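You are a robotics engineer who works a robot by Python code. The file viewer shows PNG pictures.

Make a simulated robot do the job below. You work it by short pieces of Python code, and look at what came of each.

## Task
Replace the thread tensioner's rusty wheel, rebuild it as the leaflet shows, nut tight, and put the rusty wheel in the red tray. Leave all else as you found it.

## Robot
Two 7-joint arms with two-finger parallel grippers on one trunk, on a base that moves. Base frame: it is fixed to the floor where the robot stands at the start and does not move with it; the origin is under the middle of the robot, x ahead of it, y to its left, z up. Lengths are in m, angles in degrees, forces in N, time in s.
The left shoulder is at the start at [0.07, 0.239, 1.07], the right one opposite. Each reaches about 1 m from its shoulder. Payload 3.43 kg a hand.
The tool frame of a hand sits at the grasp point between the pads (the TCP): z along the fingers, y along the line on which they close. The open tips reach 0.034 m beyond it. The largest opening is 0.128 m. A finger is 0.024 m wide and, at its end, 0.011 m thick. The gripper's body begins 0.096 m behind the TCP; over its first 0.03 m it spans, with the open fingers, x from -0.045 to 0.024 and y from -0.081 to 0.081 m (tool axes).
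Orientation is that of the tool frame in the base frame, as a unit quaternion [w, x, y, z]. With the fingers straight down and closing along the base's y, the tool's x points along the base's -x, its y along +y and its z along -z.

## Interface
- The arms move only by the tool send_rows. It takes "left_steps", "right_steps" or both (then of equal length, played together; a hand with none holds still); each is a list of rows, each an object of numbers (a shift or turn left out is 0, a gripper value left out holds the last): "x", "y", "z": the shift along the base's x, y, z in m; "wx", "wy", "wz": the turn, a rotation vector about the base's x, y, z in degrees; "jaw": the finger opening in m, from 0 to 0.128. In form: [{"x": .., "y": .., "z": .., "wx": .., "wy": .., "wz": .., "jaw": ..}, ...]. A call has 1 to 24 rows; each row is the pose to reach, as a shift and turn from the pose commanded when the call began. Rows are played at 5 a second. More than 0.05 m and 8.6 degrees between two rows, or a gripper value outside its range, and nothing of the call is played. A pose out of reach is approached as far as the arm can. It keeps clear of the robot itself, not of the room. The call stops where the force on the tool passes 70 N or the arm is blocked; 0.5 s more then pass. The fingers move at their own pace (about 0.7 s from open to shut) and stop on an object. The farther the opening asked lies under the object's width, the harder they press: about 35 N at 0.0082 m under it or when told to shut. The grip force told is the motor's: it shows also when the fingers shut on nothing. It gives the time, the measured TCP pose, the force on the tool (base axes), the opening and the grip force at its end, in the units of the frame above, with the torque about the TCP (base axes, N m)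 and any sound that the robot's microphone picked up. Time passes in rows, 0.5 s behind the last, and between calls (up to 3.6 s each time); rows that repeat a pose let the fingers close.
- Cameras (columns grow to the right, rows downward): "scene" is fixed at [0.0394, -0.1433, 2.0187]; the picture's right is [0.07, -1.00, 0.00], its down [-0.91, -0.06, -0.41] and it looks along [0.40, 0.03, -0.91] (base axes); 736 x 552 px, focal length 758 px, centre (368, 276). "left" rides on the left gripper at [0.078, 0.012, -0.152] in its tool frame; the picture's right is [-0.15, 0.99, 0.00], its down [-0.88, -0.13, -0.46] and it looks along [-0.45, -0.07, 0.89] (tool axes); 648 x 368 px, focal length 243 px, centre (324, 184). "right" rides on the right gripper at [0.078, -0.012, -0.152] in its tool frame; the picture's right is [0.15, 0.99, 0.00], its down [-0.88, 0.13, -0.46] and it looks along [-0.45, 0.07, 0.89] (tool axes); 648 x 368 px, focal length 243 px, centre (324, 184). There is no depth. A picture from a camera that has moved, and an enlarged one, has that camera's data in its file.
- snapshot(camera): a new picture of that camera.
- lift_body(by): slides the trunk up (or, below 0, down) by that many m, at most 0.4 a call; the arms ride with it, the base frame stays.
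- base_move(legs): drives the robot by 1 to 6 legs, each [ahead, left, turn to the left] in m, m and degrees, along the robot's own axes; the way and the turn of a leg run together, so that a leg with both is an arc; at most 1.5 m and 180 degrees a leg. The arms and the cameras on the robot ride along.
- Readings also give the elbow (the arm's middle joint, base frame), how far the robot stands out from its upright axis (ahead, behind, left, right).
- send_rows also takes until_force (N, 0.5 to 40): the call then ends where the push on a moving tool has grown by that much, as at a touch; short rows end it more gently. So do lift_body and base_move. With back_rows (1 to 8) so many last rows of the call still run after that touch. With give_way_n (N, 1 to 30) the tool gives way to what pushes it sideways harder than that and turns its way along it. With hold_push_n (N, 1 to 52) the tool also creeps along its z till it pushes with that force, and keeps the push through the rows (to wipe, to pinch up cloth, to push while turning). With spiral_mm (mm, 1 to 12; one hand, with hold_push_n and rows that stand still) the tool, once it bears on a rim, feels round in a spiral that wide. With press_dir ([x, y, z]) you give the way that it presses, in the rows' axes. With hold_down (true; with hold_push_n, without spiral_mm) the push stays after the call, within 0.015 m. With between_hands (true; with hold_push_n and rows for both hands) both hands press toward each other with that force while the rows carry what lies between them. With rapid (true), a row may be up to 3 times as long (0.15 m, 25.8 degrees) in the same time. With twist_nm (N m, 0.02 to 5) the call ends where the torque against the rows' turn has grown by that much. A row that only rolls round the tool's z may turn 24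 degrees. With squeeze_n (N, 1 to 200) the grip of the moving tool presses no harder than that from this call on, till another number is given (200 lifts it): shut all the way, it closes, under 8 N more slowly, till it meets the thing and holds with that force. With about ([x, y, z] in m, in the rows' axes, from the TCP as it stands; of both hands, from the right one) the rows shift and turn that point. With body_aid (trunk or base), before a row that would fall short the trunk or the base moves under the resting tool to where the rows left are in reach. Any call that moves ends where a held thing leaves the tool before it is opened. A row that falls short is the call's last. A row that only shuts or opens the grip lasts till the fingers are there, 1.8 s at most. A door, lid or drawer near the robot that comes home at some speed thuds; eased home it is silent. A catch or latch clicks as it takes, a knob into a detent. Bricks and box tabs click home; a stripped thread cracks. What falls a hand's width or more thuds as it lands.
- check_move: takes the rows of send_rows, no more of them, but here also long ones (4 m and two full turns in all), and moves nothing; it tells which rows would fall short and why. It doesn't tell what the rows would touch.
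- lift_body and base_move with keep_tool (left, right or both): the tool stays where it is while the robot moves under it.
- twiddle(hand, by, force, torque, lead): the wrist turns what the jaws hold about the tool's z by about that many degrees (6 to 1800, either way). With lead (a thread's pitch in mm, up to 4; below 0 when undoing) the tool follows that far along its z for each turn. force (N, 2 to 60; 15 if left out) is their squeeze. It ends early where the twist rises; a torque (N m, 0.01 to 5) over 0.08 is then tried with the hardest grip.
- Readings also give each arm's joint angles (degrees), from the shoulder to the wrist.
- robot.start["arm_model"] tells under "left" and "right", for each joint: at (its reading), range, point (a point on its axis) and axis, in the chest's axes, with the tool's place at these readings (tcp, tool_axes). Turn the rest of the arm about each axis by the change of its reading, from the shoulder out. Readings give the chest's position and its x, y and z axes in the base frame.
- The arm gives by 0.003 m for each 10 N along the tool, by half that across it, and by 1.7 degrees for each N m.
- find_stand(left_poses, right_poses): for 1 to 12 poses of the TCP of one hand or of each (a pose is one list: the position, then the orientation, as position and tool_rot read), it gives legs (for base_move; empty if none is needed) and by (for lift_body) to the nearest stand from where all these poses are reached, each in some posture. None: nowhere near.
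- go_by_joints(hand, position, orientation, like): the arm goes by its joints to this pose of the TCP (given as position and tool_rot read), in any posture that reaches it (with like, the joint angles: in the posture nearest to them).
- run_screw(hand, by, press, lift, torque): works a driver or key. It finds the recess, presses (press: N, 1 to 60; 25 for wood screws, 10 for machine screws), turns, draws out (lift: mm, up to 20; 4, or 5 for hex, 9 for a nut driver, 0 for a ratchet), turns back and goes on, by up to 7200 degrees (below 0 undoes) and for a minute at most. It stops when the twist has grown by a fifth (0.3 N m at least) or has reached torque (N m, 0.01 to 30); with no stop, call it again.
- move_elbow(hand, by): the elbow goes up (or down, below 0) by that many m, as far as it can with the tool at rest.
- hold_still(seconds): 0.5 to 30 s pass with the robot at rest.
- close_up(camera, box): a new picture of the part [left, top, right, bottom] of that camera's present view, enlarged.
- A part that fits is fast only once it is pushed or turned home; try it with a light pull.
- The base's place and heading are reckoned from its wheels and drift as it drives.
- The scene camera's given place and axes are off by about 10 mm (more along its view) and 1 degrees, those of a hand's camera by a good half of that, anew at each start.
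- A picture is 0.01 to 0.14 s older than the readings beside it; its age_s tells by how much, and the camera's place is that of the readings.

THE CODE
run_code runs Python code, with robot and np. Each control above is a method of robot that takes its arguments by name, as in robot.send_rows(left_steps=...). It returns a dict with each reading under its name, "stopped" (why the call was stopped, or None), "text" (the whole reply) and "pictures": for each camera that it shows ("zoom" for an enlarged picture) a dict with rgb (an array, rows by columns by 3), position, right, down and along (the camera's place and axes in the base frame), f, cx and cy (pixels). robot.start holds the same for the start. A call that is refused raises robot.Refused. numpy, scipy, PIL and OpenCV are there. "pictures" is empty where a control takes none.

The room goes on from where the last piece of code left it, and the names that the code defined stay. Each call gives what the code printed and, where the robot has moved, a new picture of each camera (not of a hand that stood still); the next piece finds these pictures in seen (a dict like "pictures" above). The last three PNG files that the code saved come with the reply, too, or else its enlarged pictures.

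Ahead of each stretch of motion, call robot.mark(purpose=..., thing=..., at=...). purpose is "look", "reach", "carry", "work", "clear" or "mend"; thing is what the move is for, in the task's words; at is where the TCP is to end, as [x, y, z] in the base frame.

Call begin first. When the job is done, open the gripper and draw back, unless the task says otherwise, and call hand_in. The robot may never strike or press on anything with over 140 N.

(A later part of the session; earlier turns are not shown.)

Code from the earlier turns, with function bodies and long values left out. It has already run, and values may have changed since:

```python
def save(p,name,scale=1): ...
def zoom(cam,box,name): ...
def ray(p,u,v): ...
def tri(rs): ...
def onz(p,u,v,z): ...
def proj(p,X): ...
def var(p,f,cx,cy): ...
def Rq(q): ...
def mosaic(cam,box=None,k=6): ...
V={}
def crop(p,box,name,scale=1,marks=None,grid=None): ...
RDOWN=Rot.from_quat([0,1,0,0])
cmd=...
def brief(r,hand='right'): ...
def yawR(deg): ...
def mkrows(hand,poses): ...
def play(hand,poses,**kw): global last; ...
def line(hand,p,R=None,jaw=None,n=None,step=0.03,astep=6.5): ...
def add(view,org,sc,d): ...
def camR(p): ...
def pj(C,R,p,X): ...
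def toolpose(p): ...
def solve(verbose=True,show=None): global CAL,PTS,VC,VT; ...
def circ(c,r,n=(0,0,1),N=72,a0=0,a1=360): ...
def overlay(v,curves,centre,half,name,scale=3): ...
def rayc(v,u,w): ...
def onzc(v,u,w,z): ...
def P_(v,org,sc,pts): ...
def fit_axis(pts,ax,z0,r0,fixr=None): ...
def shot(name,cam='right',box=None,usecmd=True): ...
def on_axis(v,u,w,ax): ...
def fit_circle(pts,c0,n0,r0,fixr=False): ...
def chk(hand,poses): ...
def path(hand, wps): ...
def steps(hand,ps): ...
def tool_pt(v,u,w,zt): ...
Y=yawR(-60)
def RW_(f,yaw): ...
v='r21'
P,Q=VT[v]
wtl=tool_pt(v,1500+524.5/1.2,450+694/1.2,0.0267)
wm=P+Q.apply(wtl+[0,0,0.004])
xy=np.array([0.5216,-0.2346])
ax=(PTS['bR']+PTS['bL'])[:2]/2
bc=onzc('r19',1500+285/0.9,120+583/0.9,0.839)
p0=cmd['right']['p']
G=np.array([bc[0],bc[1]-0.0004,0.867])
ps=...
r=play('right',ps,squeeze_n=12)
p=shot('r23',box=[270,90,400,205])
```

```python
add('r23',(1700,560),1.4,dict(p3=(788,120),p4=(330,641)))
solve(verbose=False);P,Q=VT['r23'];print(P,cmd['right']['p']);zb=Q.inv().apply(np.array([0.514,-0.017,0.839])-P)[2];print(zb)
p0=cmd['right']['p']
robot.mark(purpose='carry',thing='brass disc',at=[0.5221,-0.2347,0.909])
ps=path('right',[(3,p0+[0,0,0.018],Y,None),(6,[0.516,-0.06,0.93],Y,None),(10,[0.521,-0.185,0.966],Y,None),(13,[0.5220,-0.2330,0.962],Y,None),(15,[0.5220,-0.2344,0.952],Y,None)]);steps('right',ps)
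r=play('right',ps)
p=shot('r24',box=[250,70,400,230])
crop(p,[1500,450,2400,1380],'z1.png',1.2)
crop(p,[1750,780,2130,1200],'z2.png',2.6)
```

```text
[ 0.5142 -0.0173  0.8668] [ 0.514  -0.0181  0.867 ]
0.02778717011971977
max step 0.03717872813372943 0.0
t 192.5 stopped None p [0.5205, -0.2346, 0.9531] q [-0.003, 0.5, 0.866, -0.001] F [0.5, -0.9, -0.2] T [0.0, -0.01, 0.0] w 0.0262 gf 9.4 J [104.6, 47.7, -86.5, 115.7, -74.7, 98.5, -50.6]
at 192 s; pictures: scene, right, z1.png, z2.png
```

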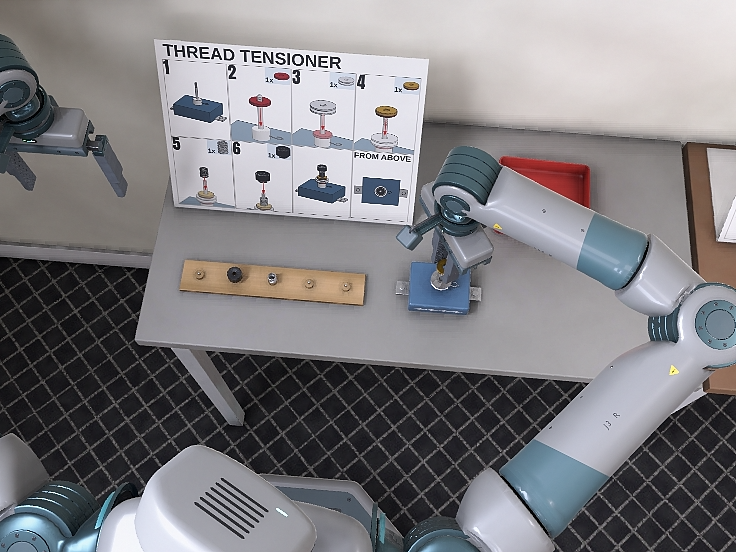

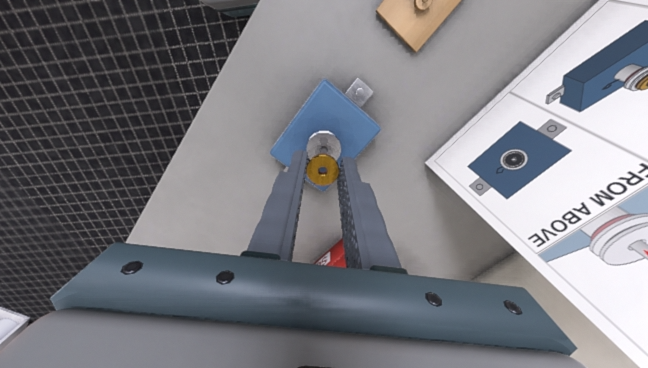

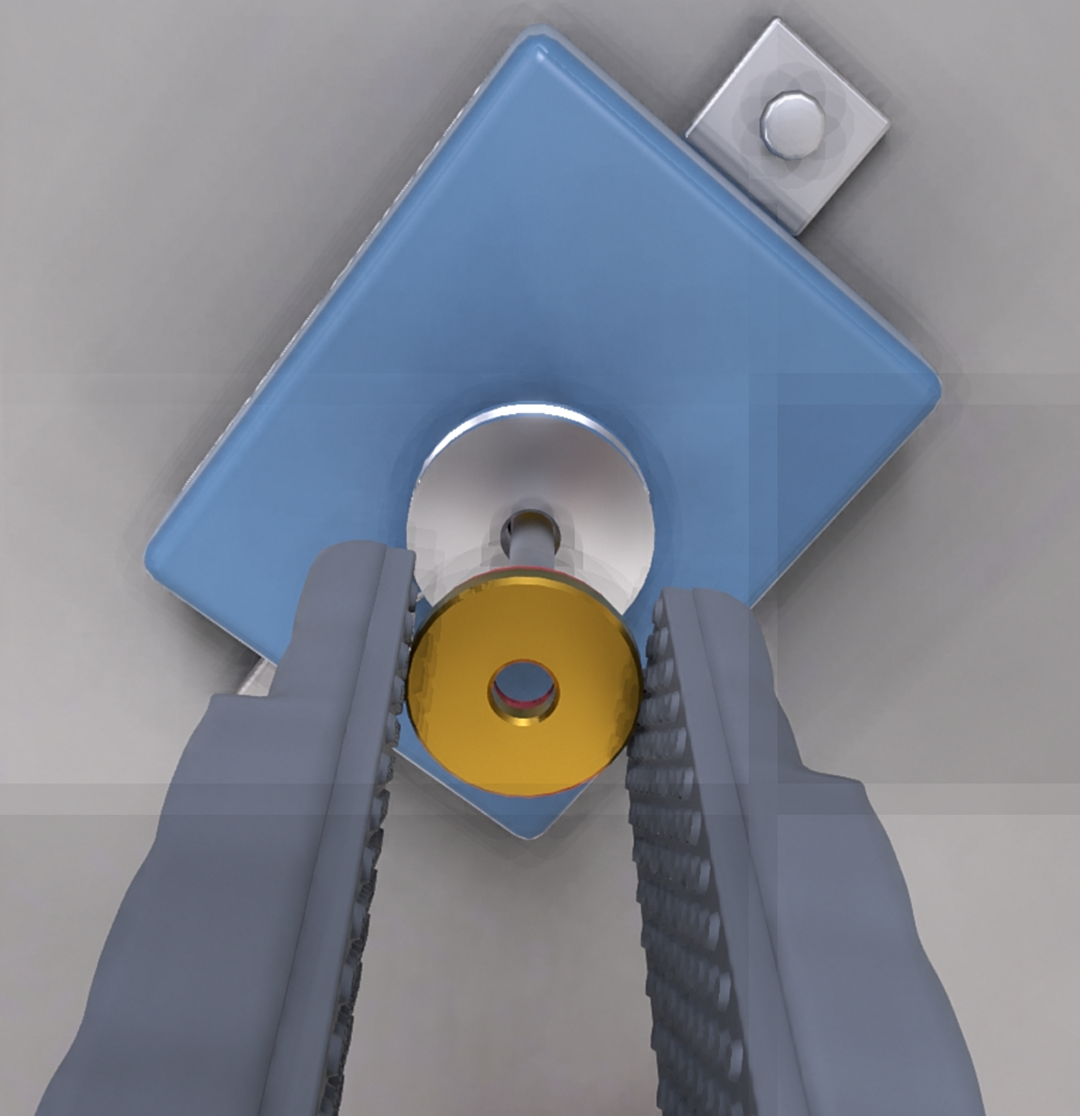

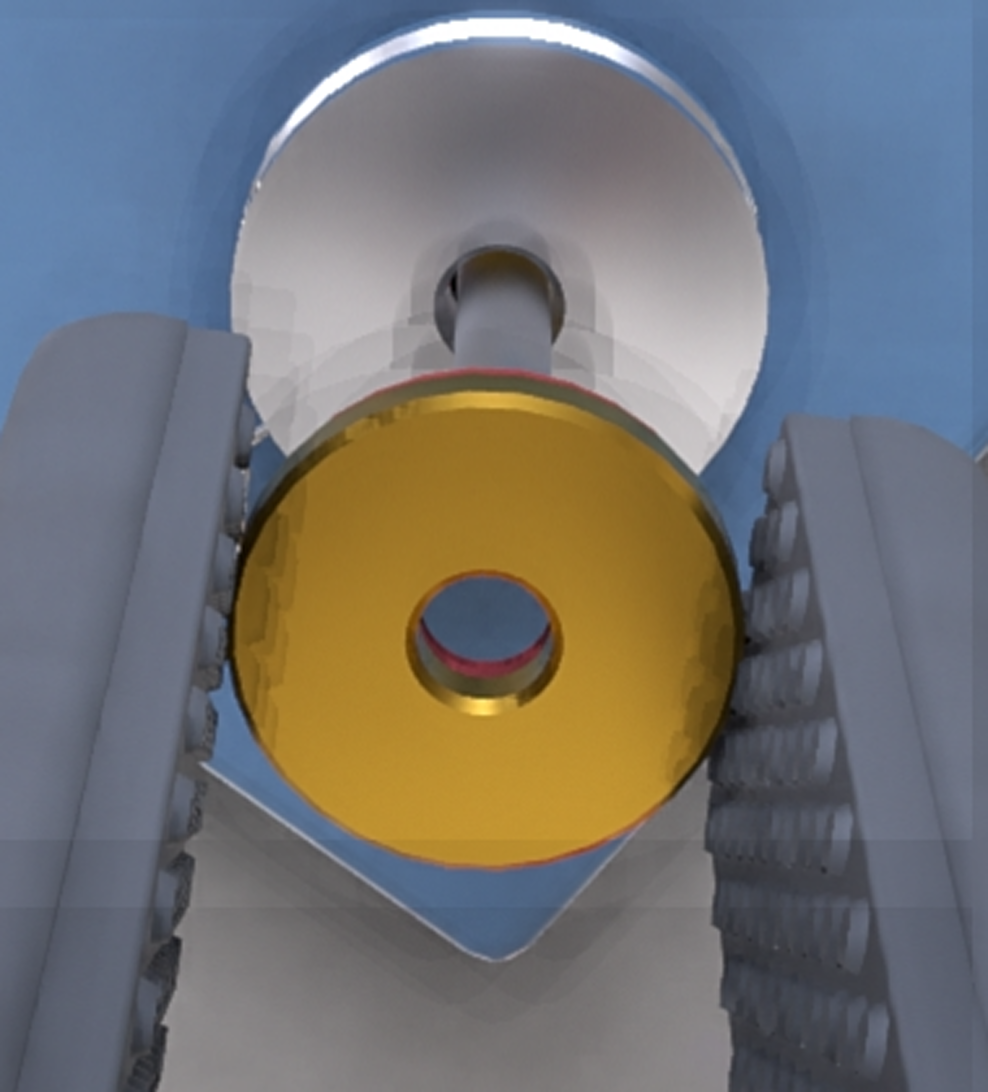

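```python
add('r24',(1500,450),1.2,dict(kR=(942,387),kB=(529,839),kL=(144,562),bL=(793,125),tLn=(777,17),tLf=(891,122)))
solve(verbose=False);ax=(PTS['bR']+PTS['bL'])[:2]/2
v='r24';P,Q=VT[v];print(P,V[v]['cmd'],(Q*Y.inv()).as_rotvec(degrees=True))
btl=tool_pt(v,1750+484.5/2.6,780+642.5/2.6,0.028);print(btl*1e3)
wb=P+Q.apply(btl+[0,0,0.007]);print('bottom',wb,(PTS['post']-wb)*1e3)
print('wheel top',fit_axis(P_(v,(1750,780),2.6,[(231,290),(260,175),(360,78),(500,42),(640,78),(740,180),(768,295),(735,430)]),ax,0.87,0.017))
```

```text
[ 0.5218 -0.2351  0.9518] [ 0.522  -0.2344  0.952 ] [-0.0259  0.3589  0.0052]
[-0.8625 -0.0279 28.    ]
bottom [ 0.522  -0.2359  0.9168] [-0.0548  1.159  -7.9194]
wheel top (array([0.8729, 0.0171]), np.float64(0.2511846223978351))
at 192 s; pictures: none, as the robot has not moved
```

```python
xy=np.array([0.5217,-0.2336])
ps=[([*xy,z],Y,None) for z in (0.949,0.945,0.941,0.937,0.932,0.927,0.922,0.917,0.913,0.910,0.9087,0.9077)]
r=play('right',ps,until_force=4.0)
p=shot('r25',box=[250,70,400,230],usecmd=r['stopped'] is None)
crop(p,[1500,450,2400,1380],'z1.png',1.2);print(toolpose(p)[0])
```

```text
t 195.1 stopped None p [0.5213, -0.234, 0.9098] q [-0.002, 0.5, 0.866, 0.0] F [0.3, -0.8, 4.5] T [0.0, -0.04, 0.01] w 0.0262 gf 9.8 J [100.5, 48.3, -87.8, 117.7, -79.1, 95.6, -49.8]
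[ 0.522  -0.2335  0.9087]
at 195 s; pictures: scene, right, z1.png
```

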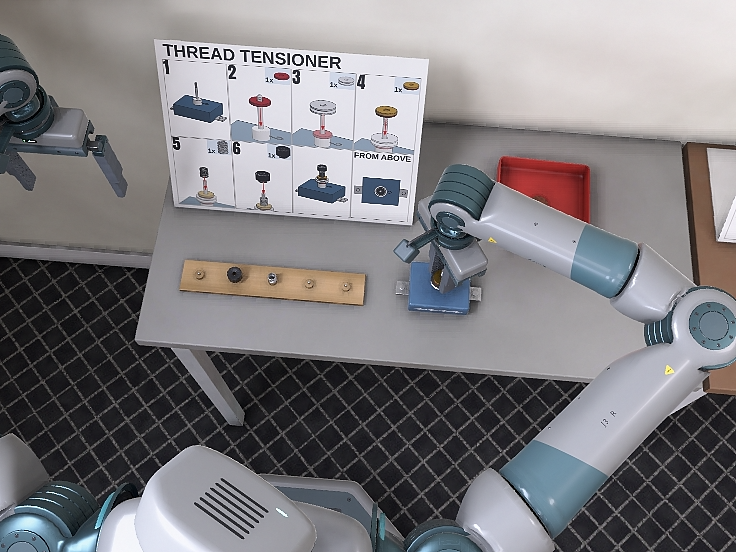

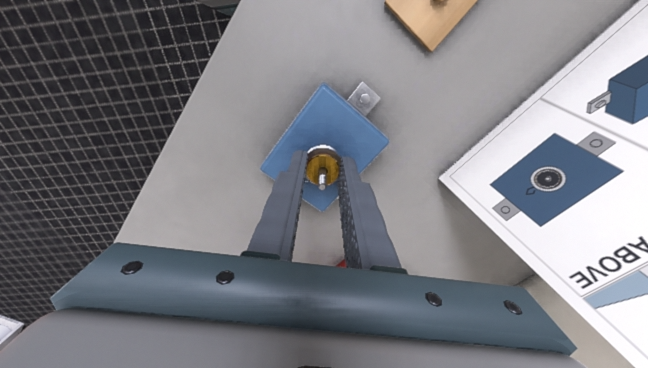

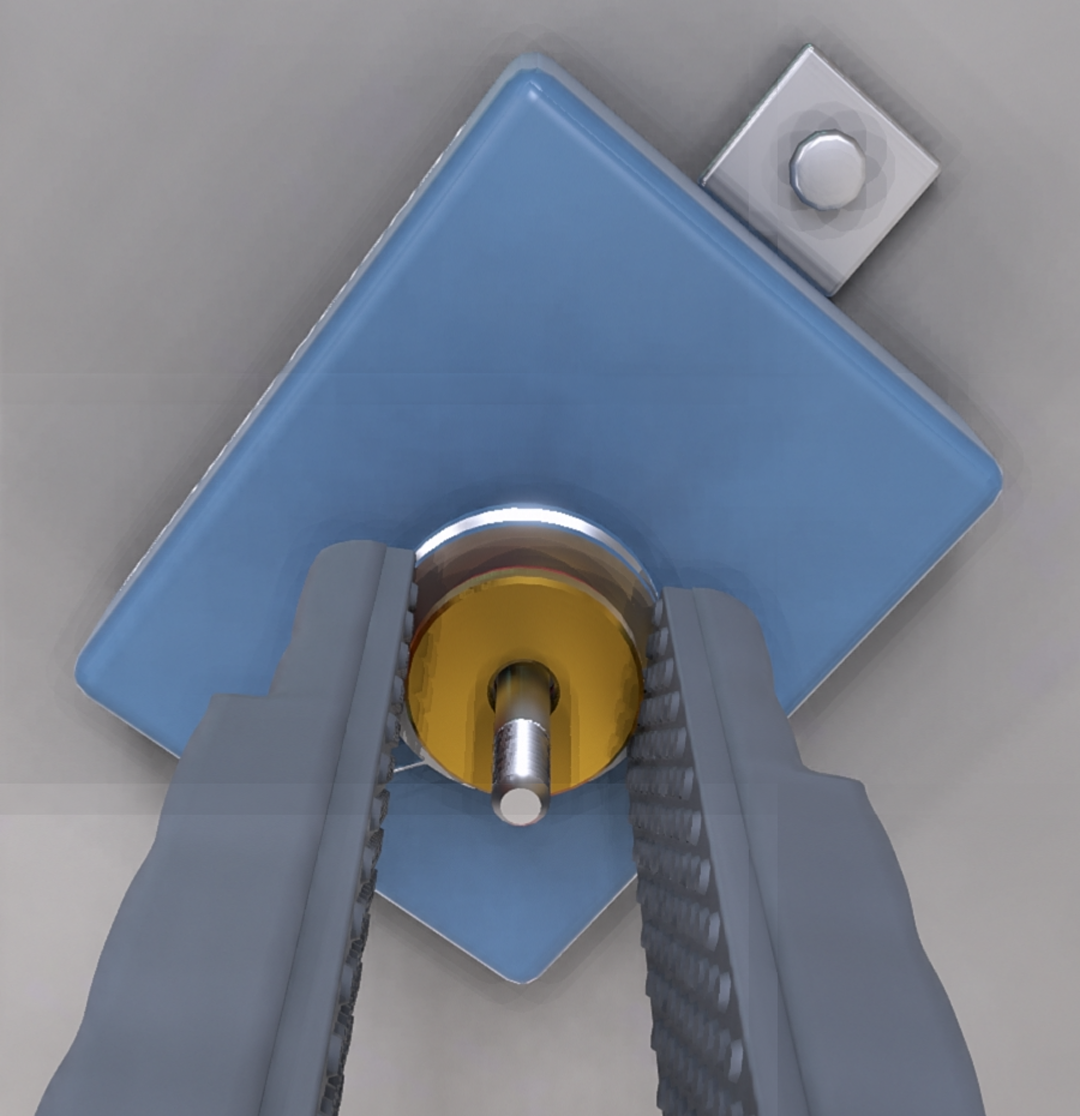

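```python
add('r25',(1500,450),1.2,dict(kR=(1003,481),kB=(521,983),kL=(75,675),bL=(828,169),tLn=(809,44),tLf=(941,168),post=(520,805)))
solve(verbose=False);ax=(PTS['bR']+PTS['bL'])[:2]/2;print(VT['r25'][0],cmd['right']['p'])
sc=onzc('r23',1700+805/1.4,560+147/1.4,0.848);print('spring',sc,onzc('r18',1500+120/0.9,120+73/0.9,0.848),PTS['p3'])
cmd['right']['jaw']=0.0262
p0=cmd['right']['p']
robot.mark(purpose='clear',thing='brass disc',at=[0.522,-0.234,0.955])
r=play('right',[(p0+[0,0,0.0005],Y,0.032),(p0+[0,0,0.0015],Y,0.037),(p0+[0,0,0.008],Y,0.038),(p0+[0,0,0.025],Y,0.038),(p0+[0,0,0.045],Y,0.038)])
G=np.array([sc[0],sc[1]-0.0006,0.8692])
robot.mark(purpose='reach',thing='spring',at=[float(x) for x in G])
ps=path('right',[(2,[0.521,-0.205,0.962],Y,0.036),(7,[0.516,-0.02,0.935],Y,0.032),(10,G+[0,-0.002,0.036],Y,0.030),(13,G+[0,0,0.005],Y,0.028),(15,G,Y,0.022)])+[(G,Y,0.0)];steps('right',ps)
r=play('right',ps,squeeze_n=8)
p=shot('r26',box=[255,80,410,240])
crop(p,[1500,480,2500,1440],'z3.png',1.1);print(toolpose(p)[0])
```

```text
[ 0.5217 -0.2339  0.9095] [ 0.5217 -0.2336  0.9077]
spring [0.5141 0.0446 0.848 ] [0.5142 0.0445 0.848 ] [0.5138 0.0453 0.8395]
t 197.4 stopped None p [0.5209, -0.2322, 0.9525] q [-0.002, 0.5, 0.866, 0.0] F [-0.3, -0.4, -0.4] T [-0.01, 0.01, -0.02] w 0.0371 gf 0.0 J [103.8, 47.5, -85.3, 115.8, -75.0, 99.1, -50.0]
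max step 0.04434418613092241 0.0
t 201.5 stopped None p [0.5133, 0.045, 0.8698] q [-0.003, 0.499, 0.867, 0.0] F [-0.1, -0.4, -0.5] T [-0.01, 0.0, 0.01] w 0.013 gf 8.6 J [98.0, 11.9, -91.2, 104.4, -82.2, 88.3, -27.6]
[0.5155 0.0438 0.8695]
at 202 s; pictures: scene, right, z3.png
```

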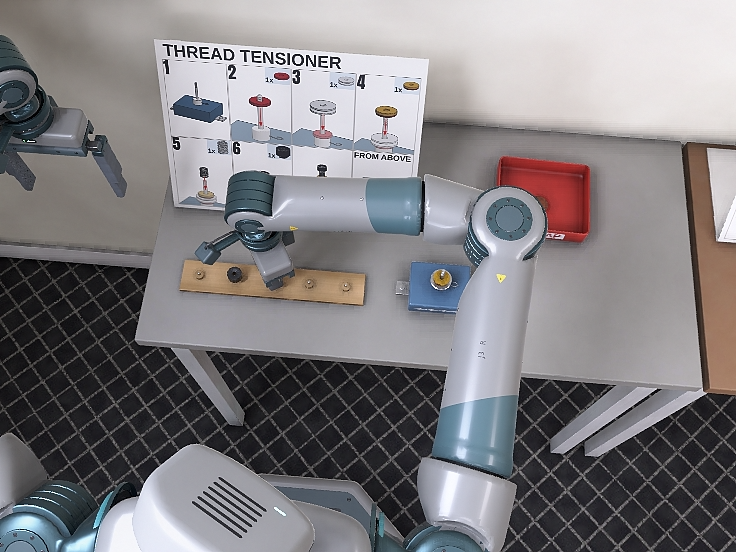

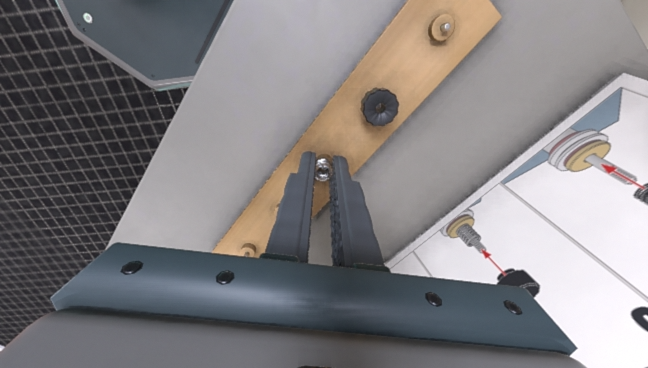

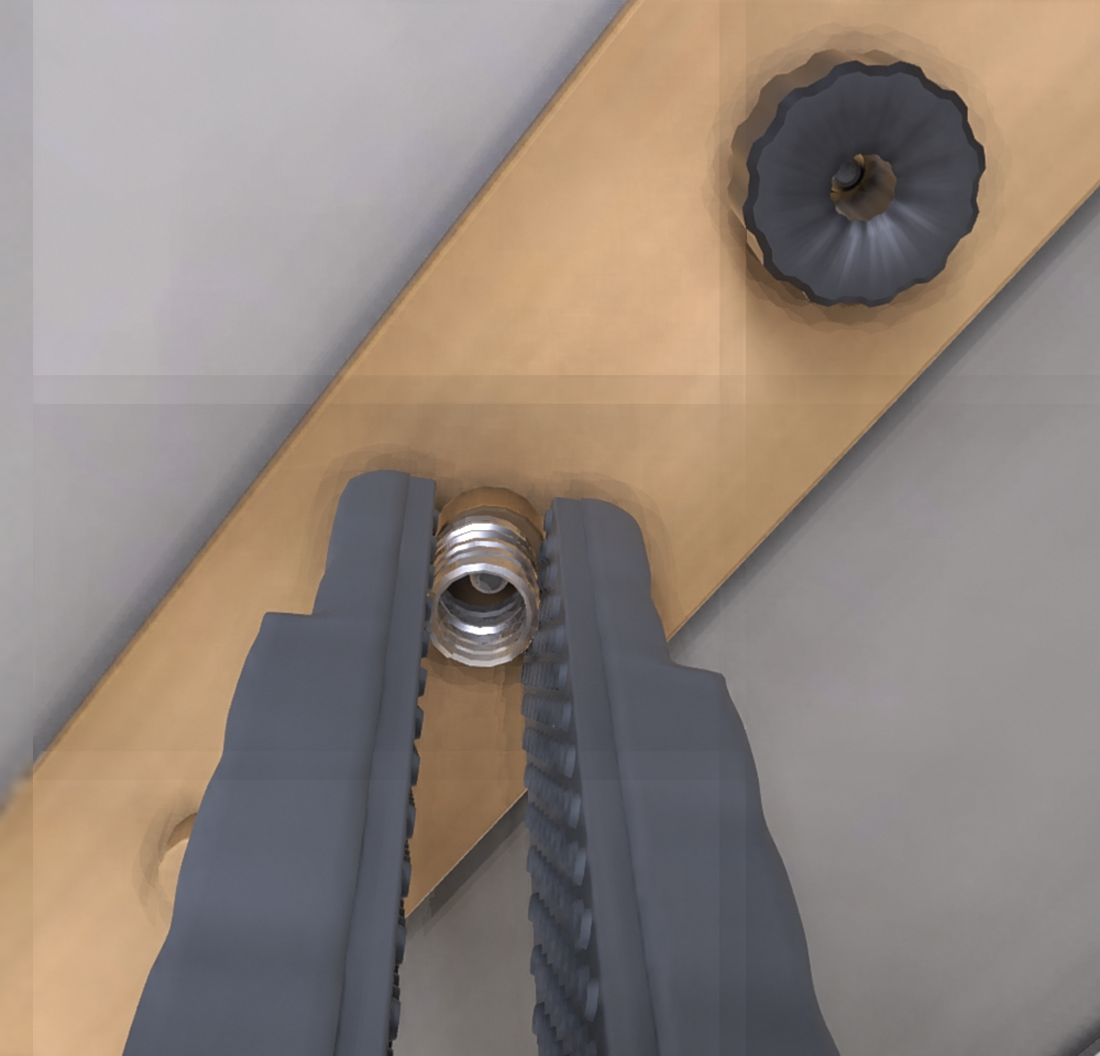

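```python
add('r26',(1500,480),1.1,dict(p2=(846,174),p3=(489,578)))
p0=cmd['right']['p']
robot.mark(purpose='carry',thing='spring',at=[0.5221,-0.2347,0.918])
ps=path('right',[(3,p0+[0,0,0.018],Y,None),(6,[0.516,-0.01,0.93],Y,None),(11,[0.521,-0.18,0.968],Y,None),(14,[0.5221,-0.2330,0.964],Y,None),(16,[0.5222,-0.2348,0.954],Y,None)]);steps('right',ps)
r=play('right',ps)
p=shot('r27',box=[250,70,400,230])
crop(p,[1500,450,2400,1380],'z1.png',1.2)
```

```text
max step 0.040361672886550126 0.0
t 205.3 stopped None p [0.5205, -0.2351, 0.9552] q [-0.002, 0.5, 0.866, -0.002] F [-0.5, 0.3, -0.3] T [-0.02, -0.01, -0.01] w 0.0129 gf 8.7 J [104.1, 47.6, -85.1, 115.4, -74.6, 99.5, -50.4]
at 205 s; pictures: scene, right, z1.png
```

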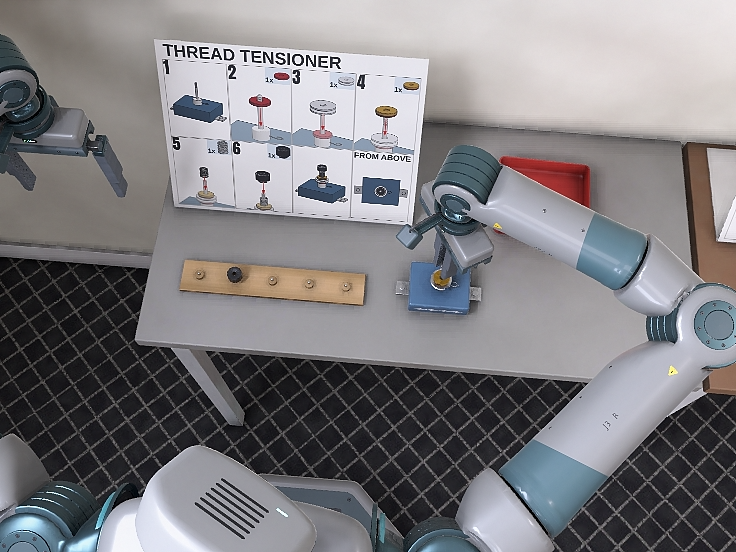

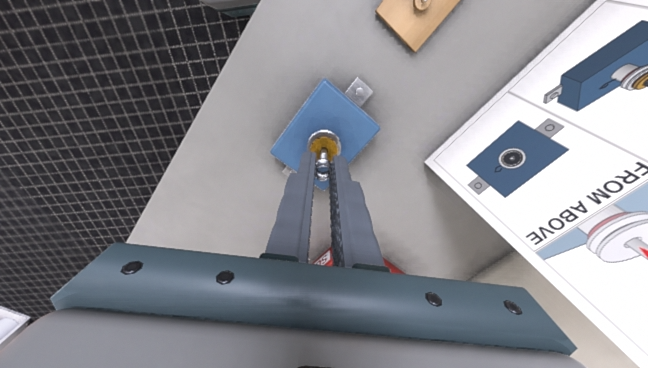

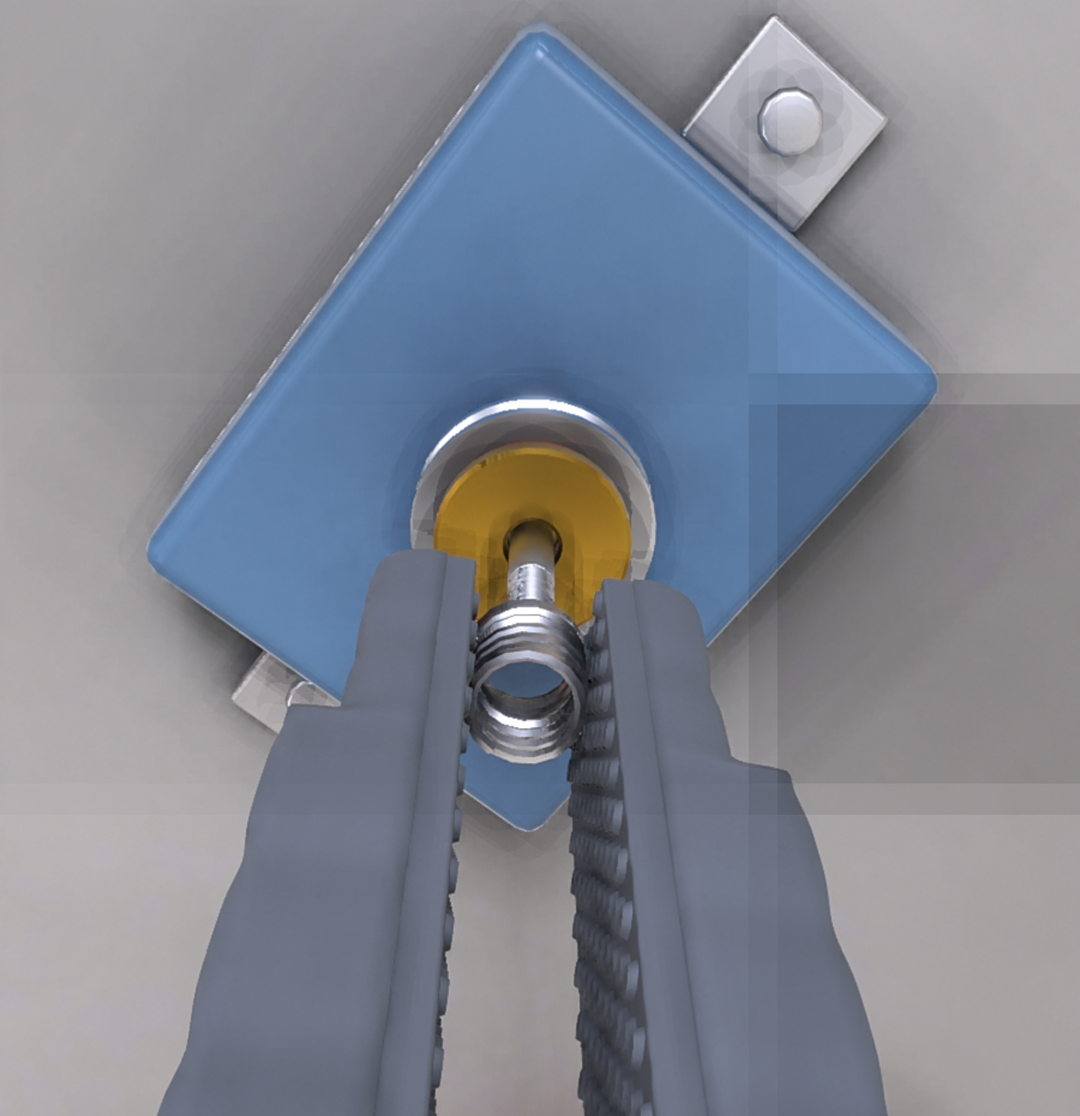

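```python
add('r27',(1500,450),1.2,dict(kR=(938,384),kB=(530,832),kL=(147,551),bL=(791,122),tLn=(775,14),tLf=(888,119),tRn=(232,698)))
solve(verbose=False);ax=(PTS['bR']+PTS['bL'])[:2]/2
P,Q=VT['r26'];zs=P[2]-0.848;print(P,zs)
v='r27';P,Q=VT[v];print(P,V[v]['cmd'])
stl=tool_pt(v,1500+527/1.2,450+708/1.2,zs);sb=P+Q.apply(stl+[0,0,0.016]);d=ax-sb[:2];print(stl*1e3,sb,d*1e3)
print('brass top',fit_axis(P_(v,(1500,450),1.2,[(434,540),(462,478),(532,449),(602,478),(631,545),(615,600)]),ax,0.88,0.013))
assert np.linalg.norm(d)<0.003
xy=cmd['right']['p'][:2]+d+[-0.0002,-0.0002]
zf=cmd['right']['p'][2]-(sb[2]-0.8808)-0.001;print(xy,zf)
ps=[([*xy,z],Y,None) for z in (0.951,0.947,0.942,0.937,0.932,0.927,0.923,zf+0.0035,zf+0.0015,zf)]
r=play('right',ps,until_force=3.0)
p=shot('r28',box=[250,70,400,230],usecmd=r['stopped'] is None)
crop(p,[1500,450,2400,1380],'z1.png',1.2);print(toolpose(p)[0])
```

```text
[0.514  0.0437 0.8697] 0.021724048263315976
[ 0.5218 -0.2351  0.9546] [ 0.5222 -0.2348  0.954 ]
[ 0.1445  0.2436 21.724 ] [ 0.5218 -0.2349  0.9169] [0.2759 0.17  ]
brass top (array([0.8801, 0.0135]), np.float64(0.11591865686565814))
[ 0.5223 -0.2348] 0.9169052324480285
t 208.0 stopped None p [0.5224, -0.235, 0.9183] q [-0.002, 0.5, 0.866, -0.002] F [-0.1, 0.5, -0.1] T [0.02, 0.01, 0.0] w 0.0129 gf 9.0 J [101.6, 48.2, -87.7, 117.2, -78.0, 96.2, -50.2]
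[ 0.5225 -0.2334  0.9162]
at 208 s; pictures: scene, right, z1.png
```

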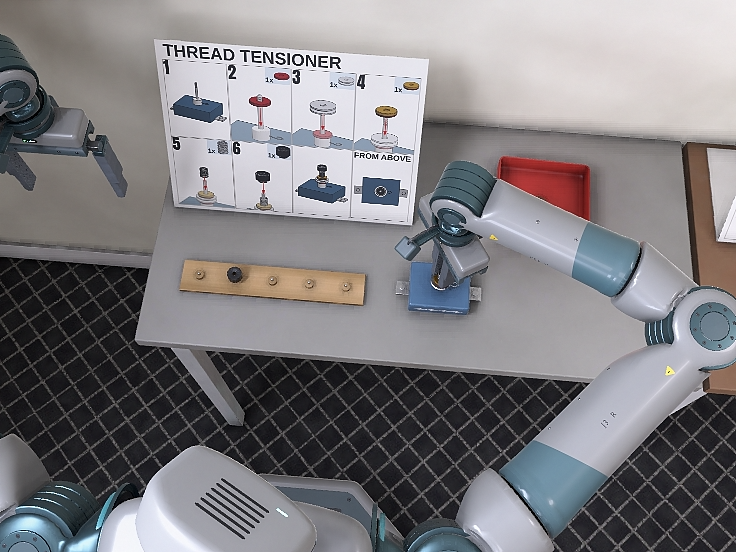

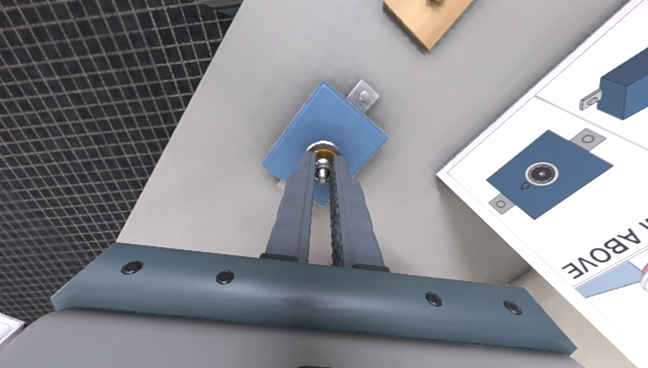

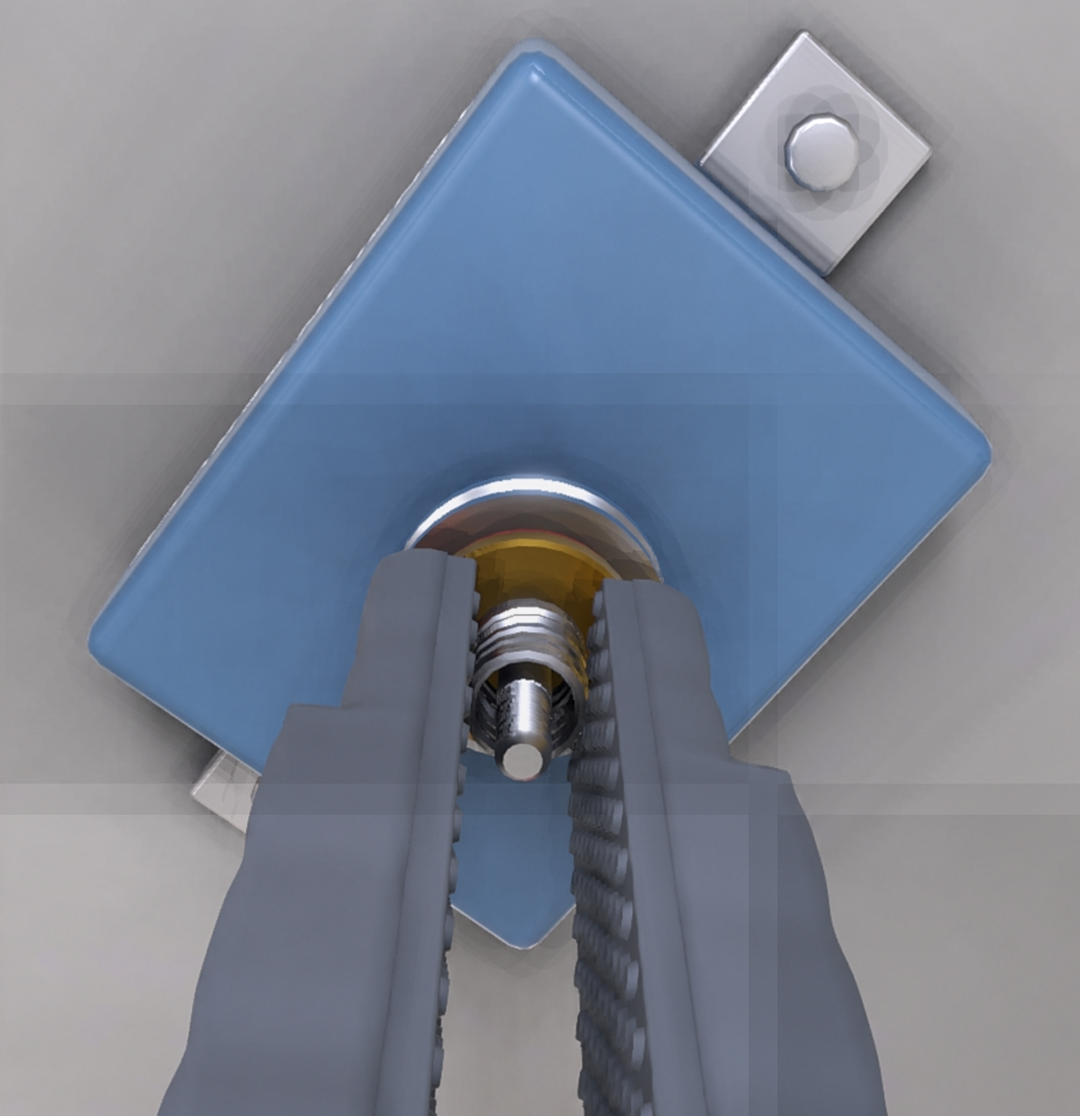

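```python
nc=onzc('r26',1500+863/1.1,480+187/1.1,0.8497);print('nut',nc,onzc('r10',1400+1356/1.4,740+439/1.4,0.8497),PTS['p2'])
cmd['right']['jaw']=0.013
p0=cmd['right']['p']
robot.mark(purpose='clear',thing='spring',at=[0.522,-0.235,0.955])
r=play('right',[(p0,Y,0.019),(p0,Y,0.025),(p0+[0,0,0.006],Y,0.026),(p0+[0,0,0.020],Y,0.028),(p0+[0,0,0.038],Y,0.030)])
G=np.array([nc[0]+0.0002,nc[1]-0.0006,0.8692])
robot.mark(purpose='reach',thing='nut',at=[float(x) for x in G])
ps=path('right',[(2,[0.521,-0.205,0.964],yawR(-55),0.032),(8,[0.516,0.03,0.938],yawR(-17),0.038),(12,G+[0,-0.002,0.036],RDOWN,0.039),(15,G+[0,0,0.005],RDOWN,0.038),(17,G,RDOWN,0.034)])+[(G,RDOWN,0.0)];steps('right',ps)
r=play('right',ps,squeeze_n=20)
p=shot('r29',box=[230,125,410,205])
crop(p,[1400,740,2500,1200],'z3.png',1.4);print(toolpose(p)[0])
```

```text
nut [0.514  0.1075 0.8497] [0.5142 0.1076 0.8497] [0.5143 0.1074 0.8394]
t 209.8 stopped None p [0.522, -0.2341, 0.9546] q [0.0, 0.5, 0.866, 0.0] F [0.0, 0.6, 0.2] T [-0.04, -0.01, -0.02] w 0.0297 gf 0.1 J [104.6, 47.5, -85.5, 115.4, -74.5, 99.3, -50.5]
max step 0.04731978336779649 7.429319801165025
t 215.0 stopped None p [0.5145, 0.1078, 0.8695] q [0.0, -0.002, 1.0, -0.002] F [0.1, 0.8, -0.1] T [0.02, -0.01, 0.01] w 0.0226 gf 20.7 J [95.8, 3.1, -87.9, 96.4, -84.2, 92.0, -86.7]
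[0.5135 0.1087 0.868 ]
at 215 s; pictures: scene, right, z3.png
```

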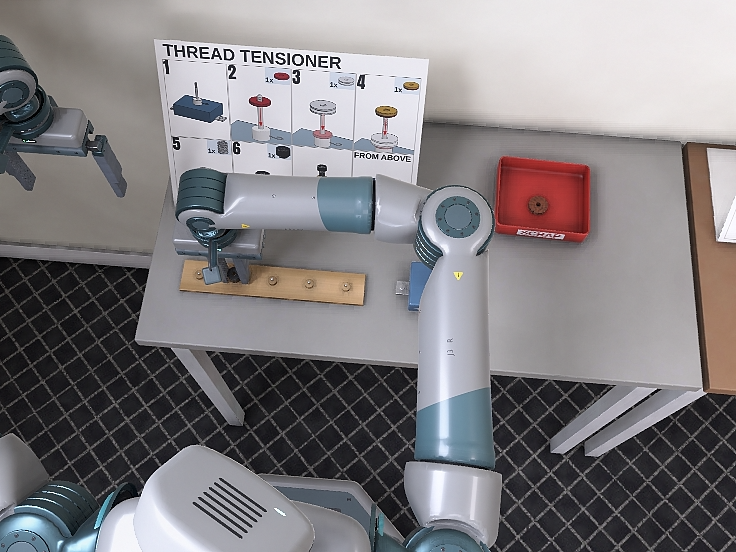

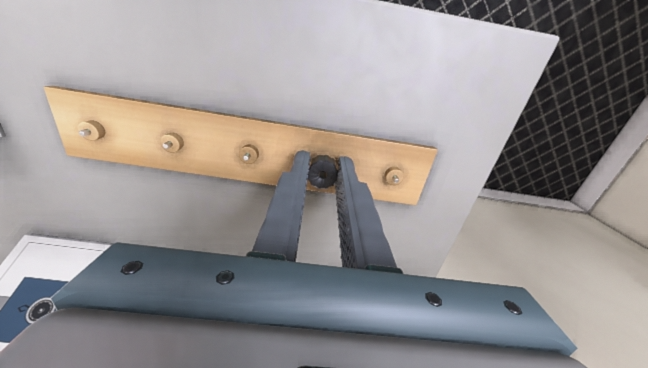

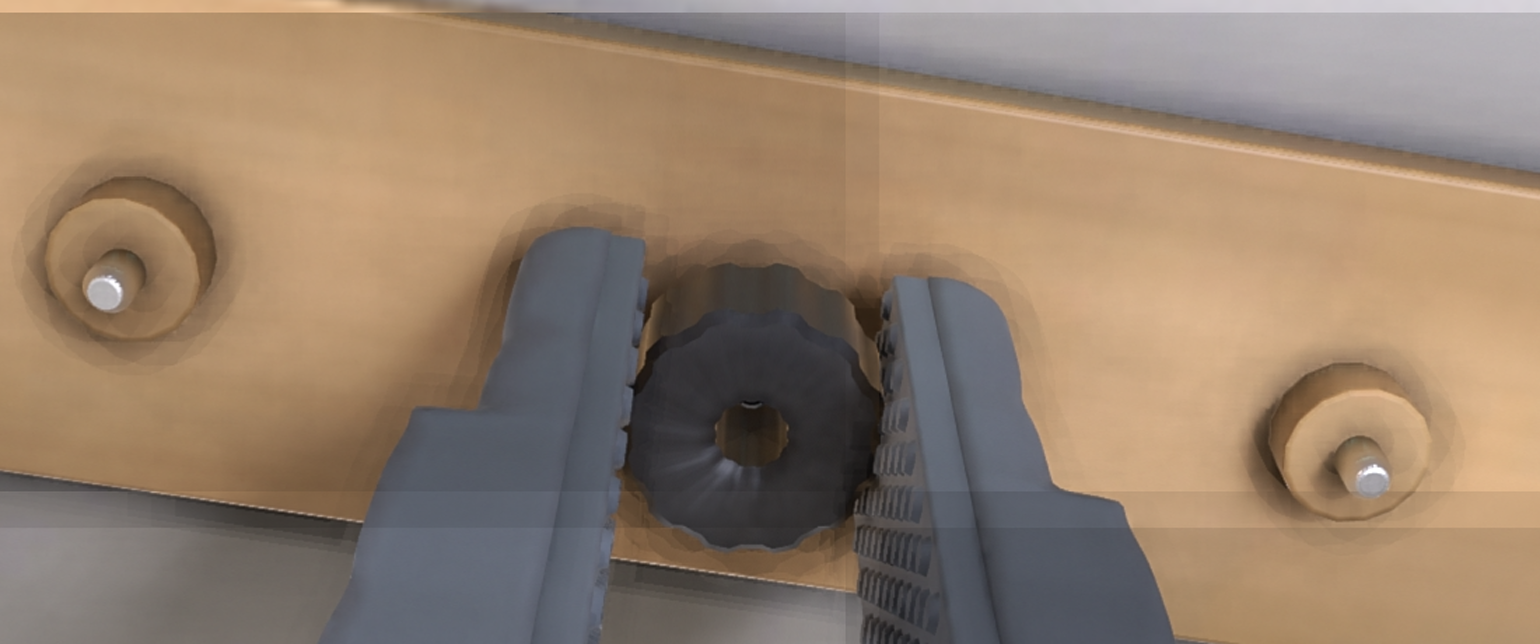

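```python
add('r29',(1400,740),1.4,dict(p3=(105,293),p1=(1371,481)))
p0=cmd['right']['p']
robot.mark(purpose='carry',thing='nut',at=[0.5221,-0.2347,0.938])
ps=path('right',[(3,p0+[0,0,0.018],RDOWN,None),(6,[0.516,0.045,0.928],RDOWN,None),(12,[0.521,-0.175,0.968],RDOWN,None),(15,[0.5221,-0.2325,0.964],RDOWN,None),(17,[0.5224,-0.2348,0.953],RDOWN,None)]);steps('right',ps)
r=play('right',ps)
p=shot('r30',box=[240,85,400,200])
crop(p,[1450,500,2400,1180],'z1.png',1.4)
```

```text
max step 0.04280536564466531 0.0
t 219.0 stopped None p [0.5227, -0.2353, 0.9526] q [-0.001, -0.002, 1.0, -0.002] F [0.2, 0.6, 0.1] T [0.03, 0.01, -0.05] w 0.0226 gf 20.7 J [102.5, 47.5, -84.0, 115.8, -75.8, 100.1, -110.3]
at 219 s; pictures: scene, right, z1.png
```

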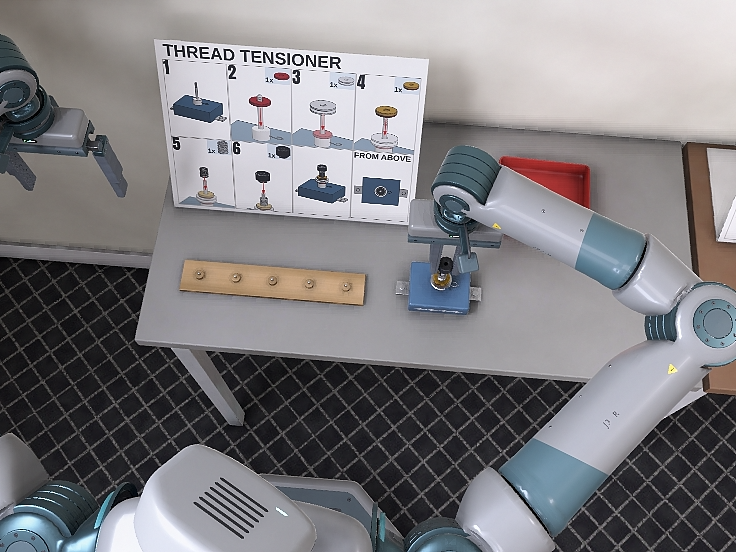

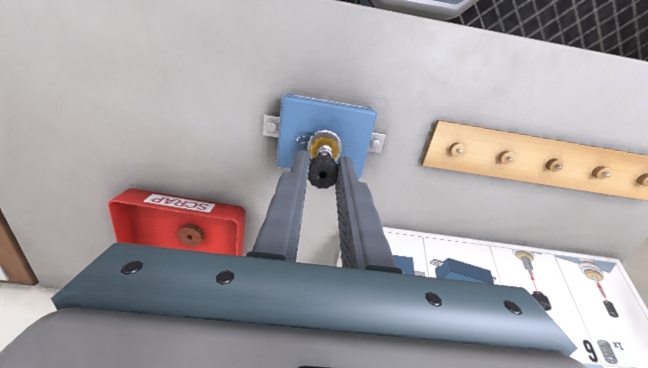

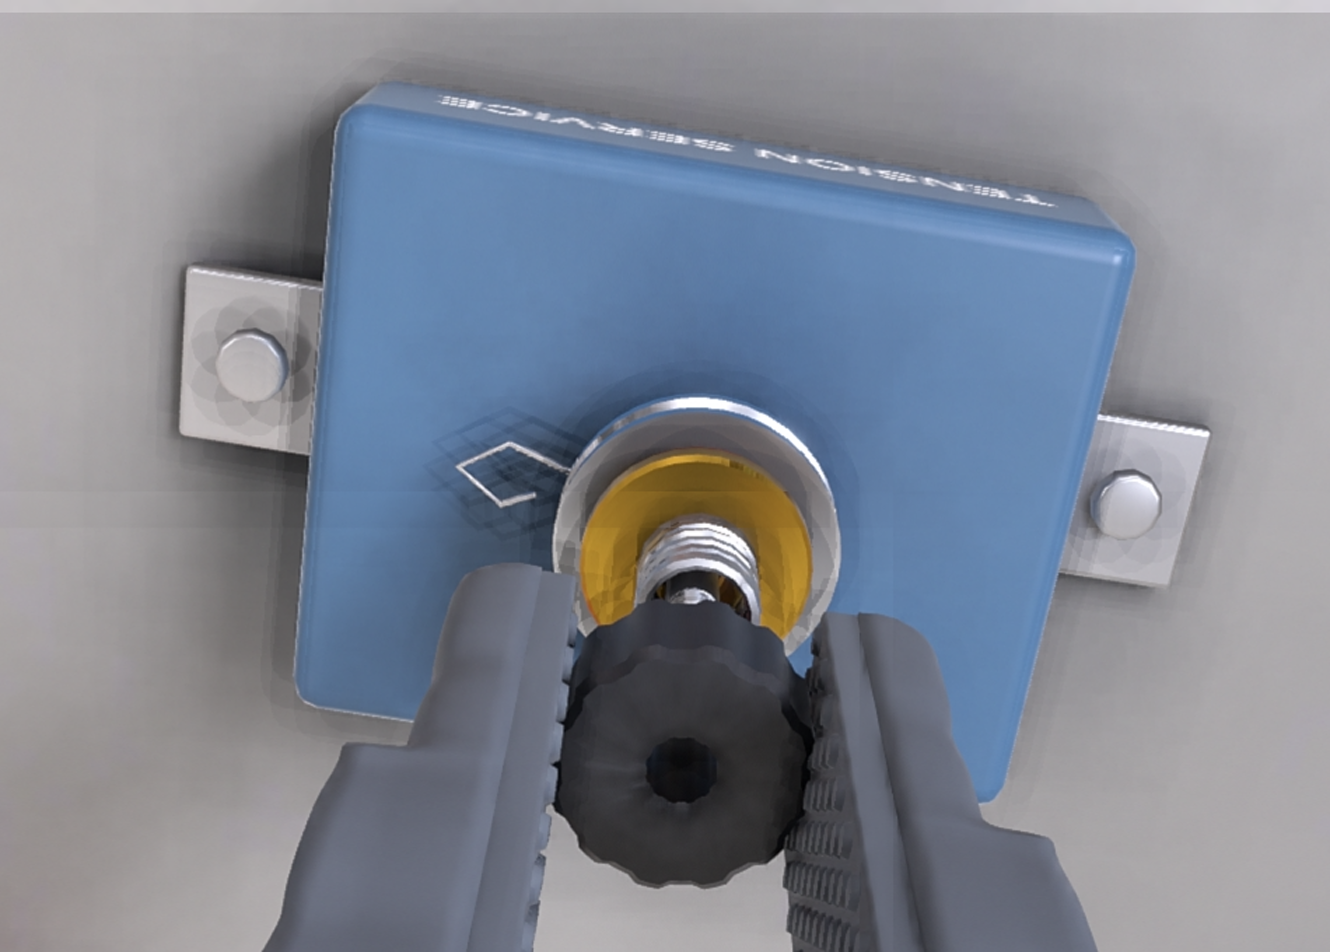

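```python
add('r30',(1450,500),1.4,dict(bR=(252,366),bL=(1127,505),h0=(457,466),hn=(511,443),hf=(503,505),tRn=(188,267),tRf=(180,434),tLn=(1210,431),tLf=(1169,586)))
solve(verbose=False);ax=(PTS['bR']+PTS['bL'])[:2]/2
P,Q=VT['r29'];zn=P[2]-0.8497;print(P,zn,VT['r7'][0])
v='r30';P,Q=VT[v];print(P,V[v]['cmd'],(Q*RDOWN.inv()).as_rotvec(degrees=True))
ntl=tool_pt(v,1450+682/1.4,500+770/1.4,0.0196);nb=P+Q.apply(ntl+[0,0,0.017]);d=ax-nb[:2];print(ntl*1e3,nb,d*1e3,PTS['post'],PTS['nut'])
```

```text
[0.5141 0.1076 0.8688] 0.01913809816405787 [0.5132 0.1074 0.8704]
[ 0.5228 -0.2353  0.9528] [ 0.5224 -0.2348  0.953 ] [-0.3111  0.1009  0.2179]
[-0.3412  0.0564 19.6   ] [ 0.5231 -0.2354  0.9162] [-1.0013  0.6829] [ 0.522  -0.2348  0.9088] [ 0.522  -0.2347  0.9141]
at 219 s; pictures: none, as the robot has not moved
```

```python
xy=np.array([0.5214,-0.2343])
ps=[([*xy,z],RDOWN,None) for z in (0.951,0.948,0.945,0.942,0.940,0.9385,0.9372,0.936)]
r=play('right',ps,until_force=4.0)
print(r['text'].split('chest axes')[1])
p=shot('r31',box=[240,85,400,200],usecmd=r['stopped'] is None)
crop(p,[1450,500,2400,1180],'z1.png',1.4);print(toolpose(p)[0])
```

```text
t 221.4 stopped stopped in row 8 (right hand): the force on the tool changed by as much as was asked; the commanded pose now lies on the row's line, as far along as the tool got p [0.5212, -0.2346, 0.938] q [0.0, -0.002, 1.0, -0.002] F [2.4, 0.5, -0.4] T [0.0, -0.05, 0.01] w 0.0226 gf 21.0 J [100.9, 47.8, -84.4, 116.9, -77.5, 98.9, -109.8]
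: [[1.0, 0.0, -0.0043], [0.0, 1.0, -0.0002], [0.0043, 0.0002, 1.0]]
stopped in row 8 (right hand): the force on the tool changed by as much as was asked; the commanded pose now lies on the row's line, as far along as the tool got
[ 0.5231 -0.2339  0.9364]
at 221 s; pictures: scene, right, z1.png
```

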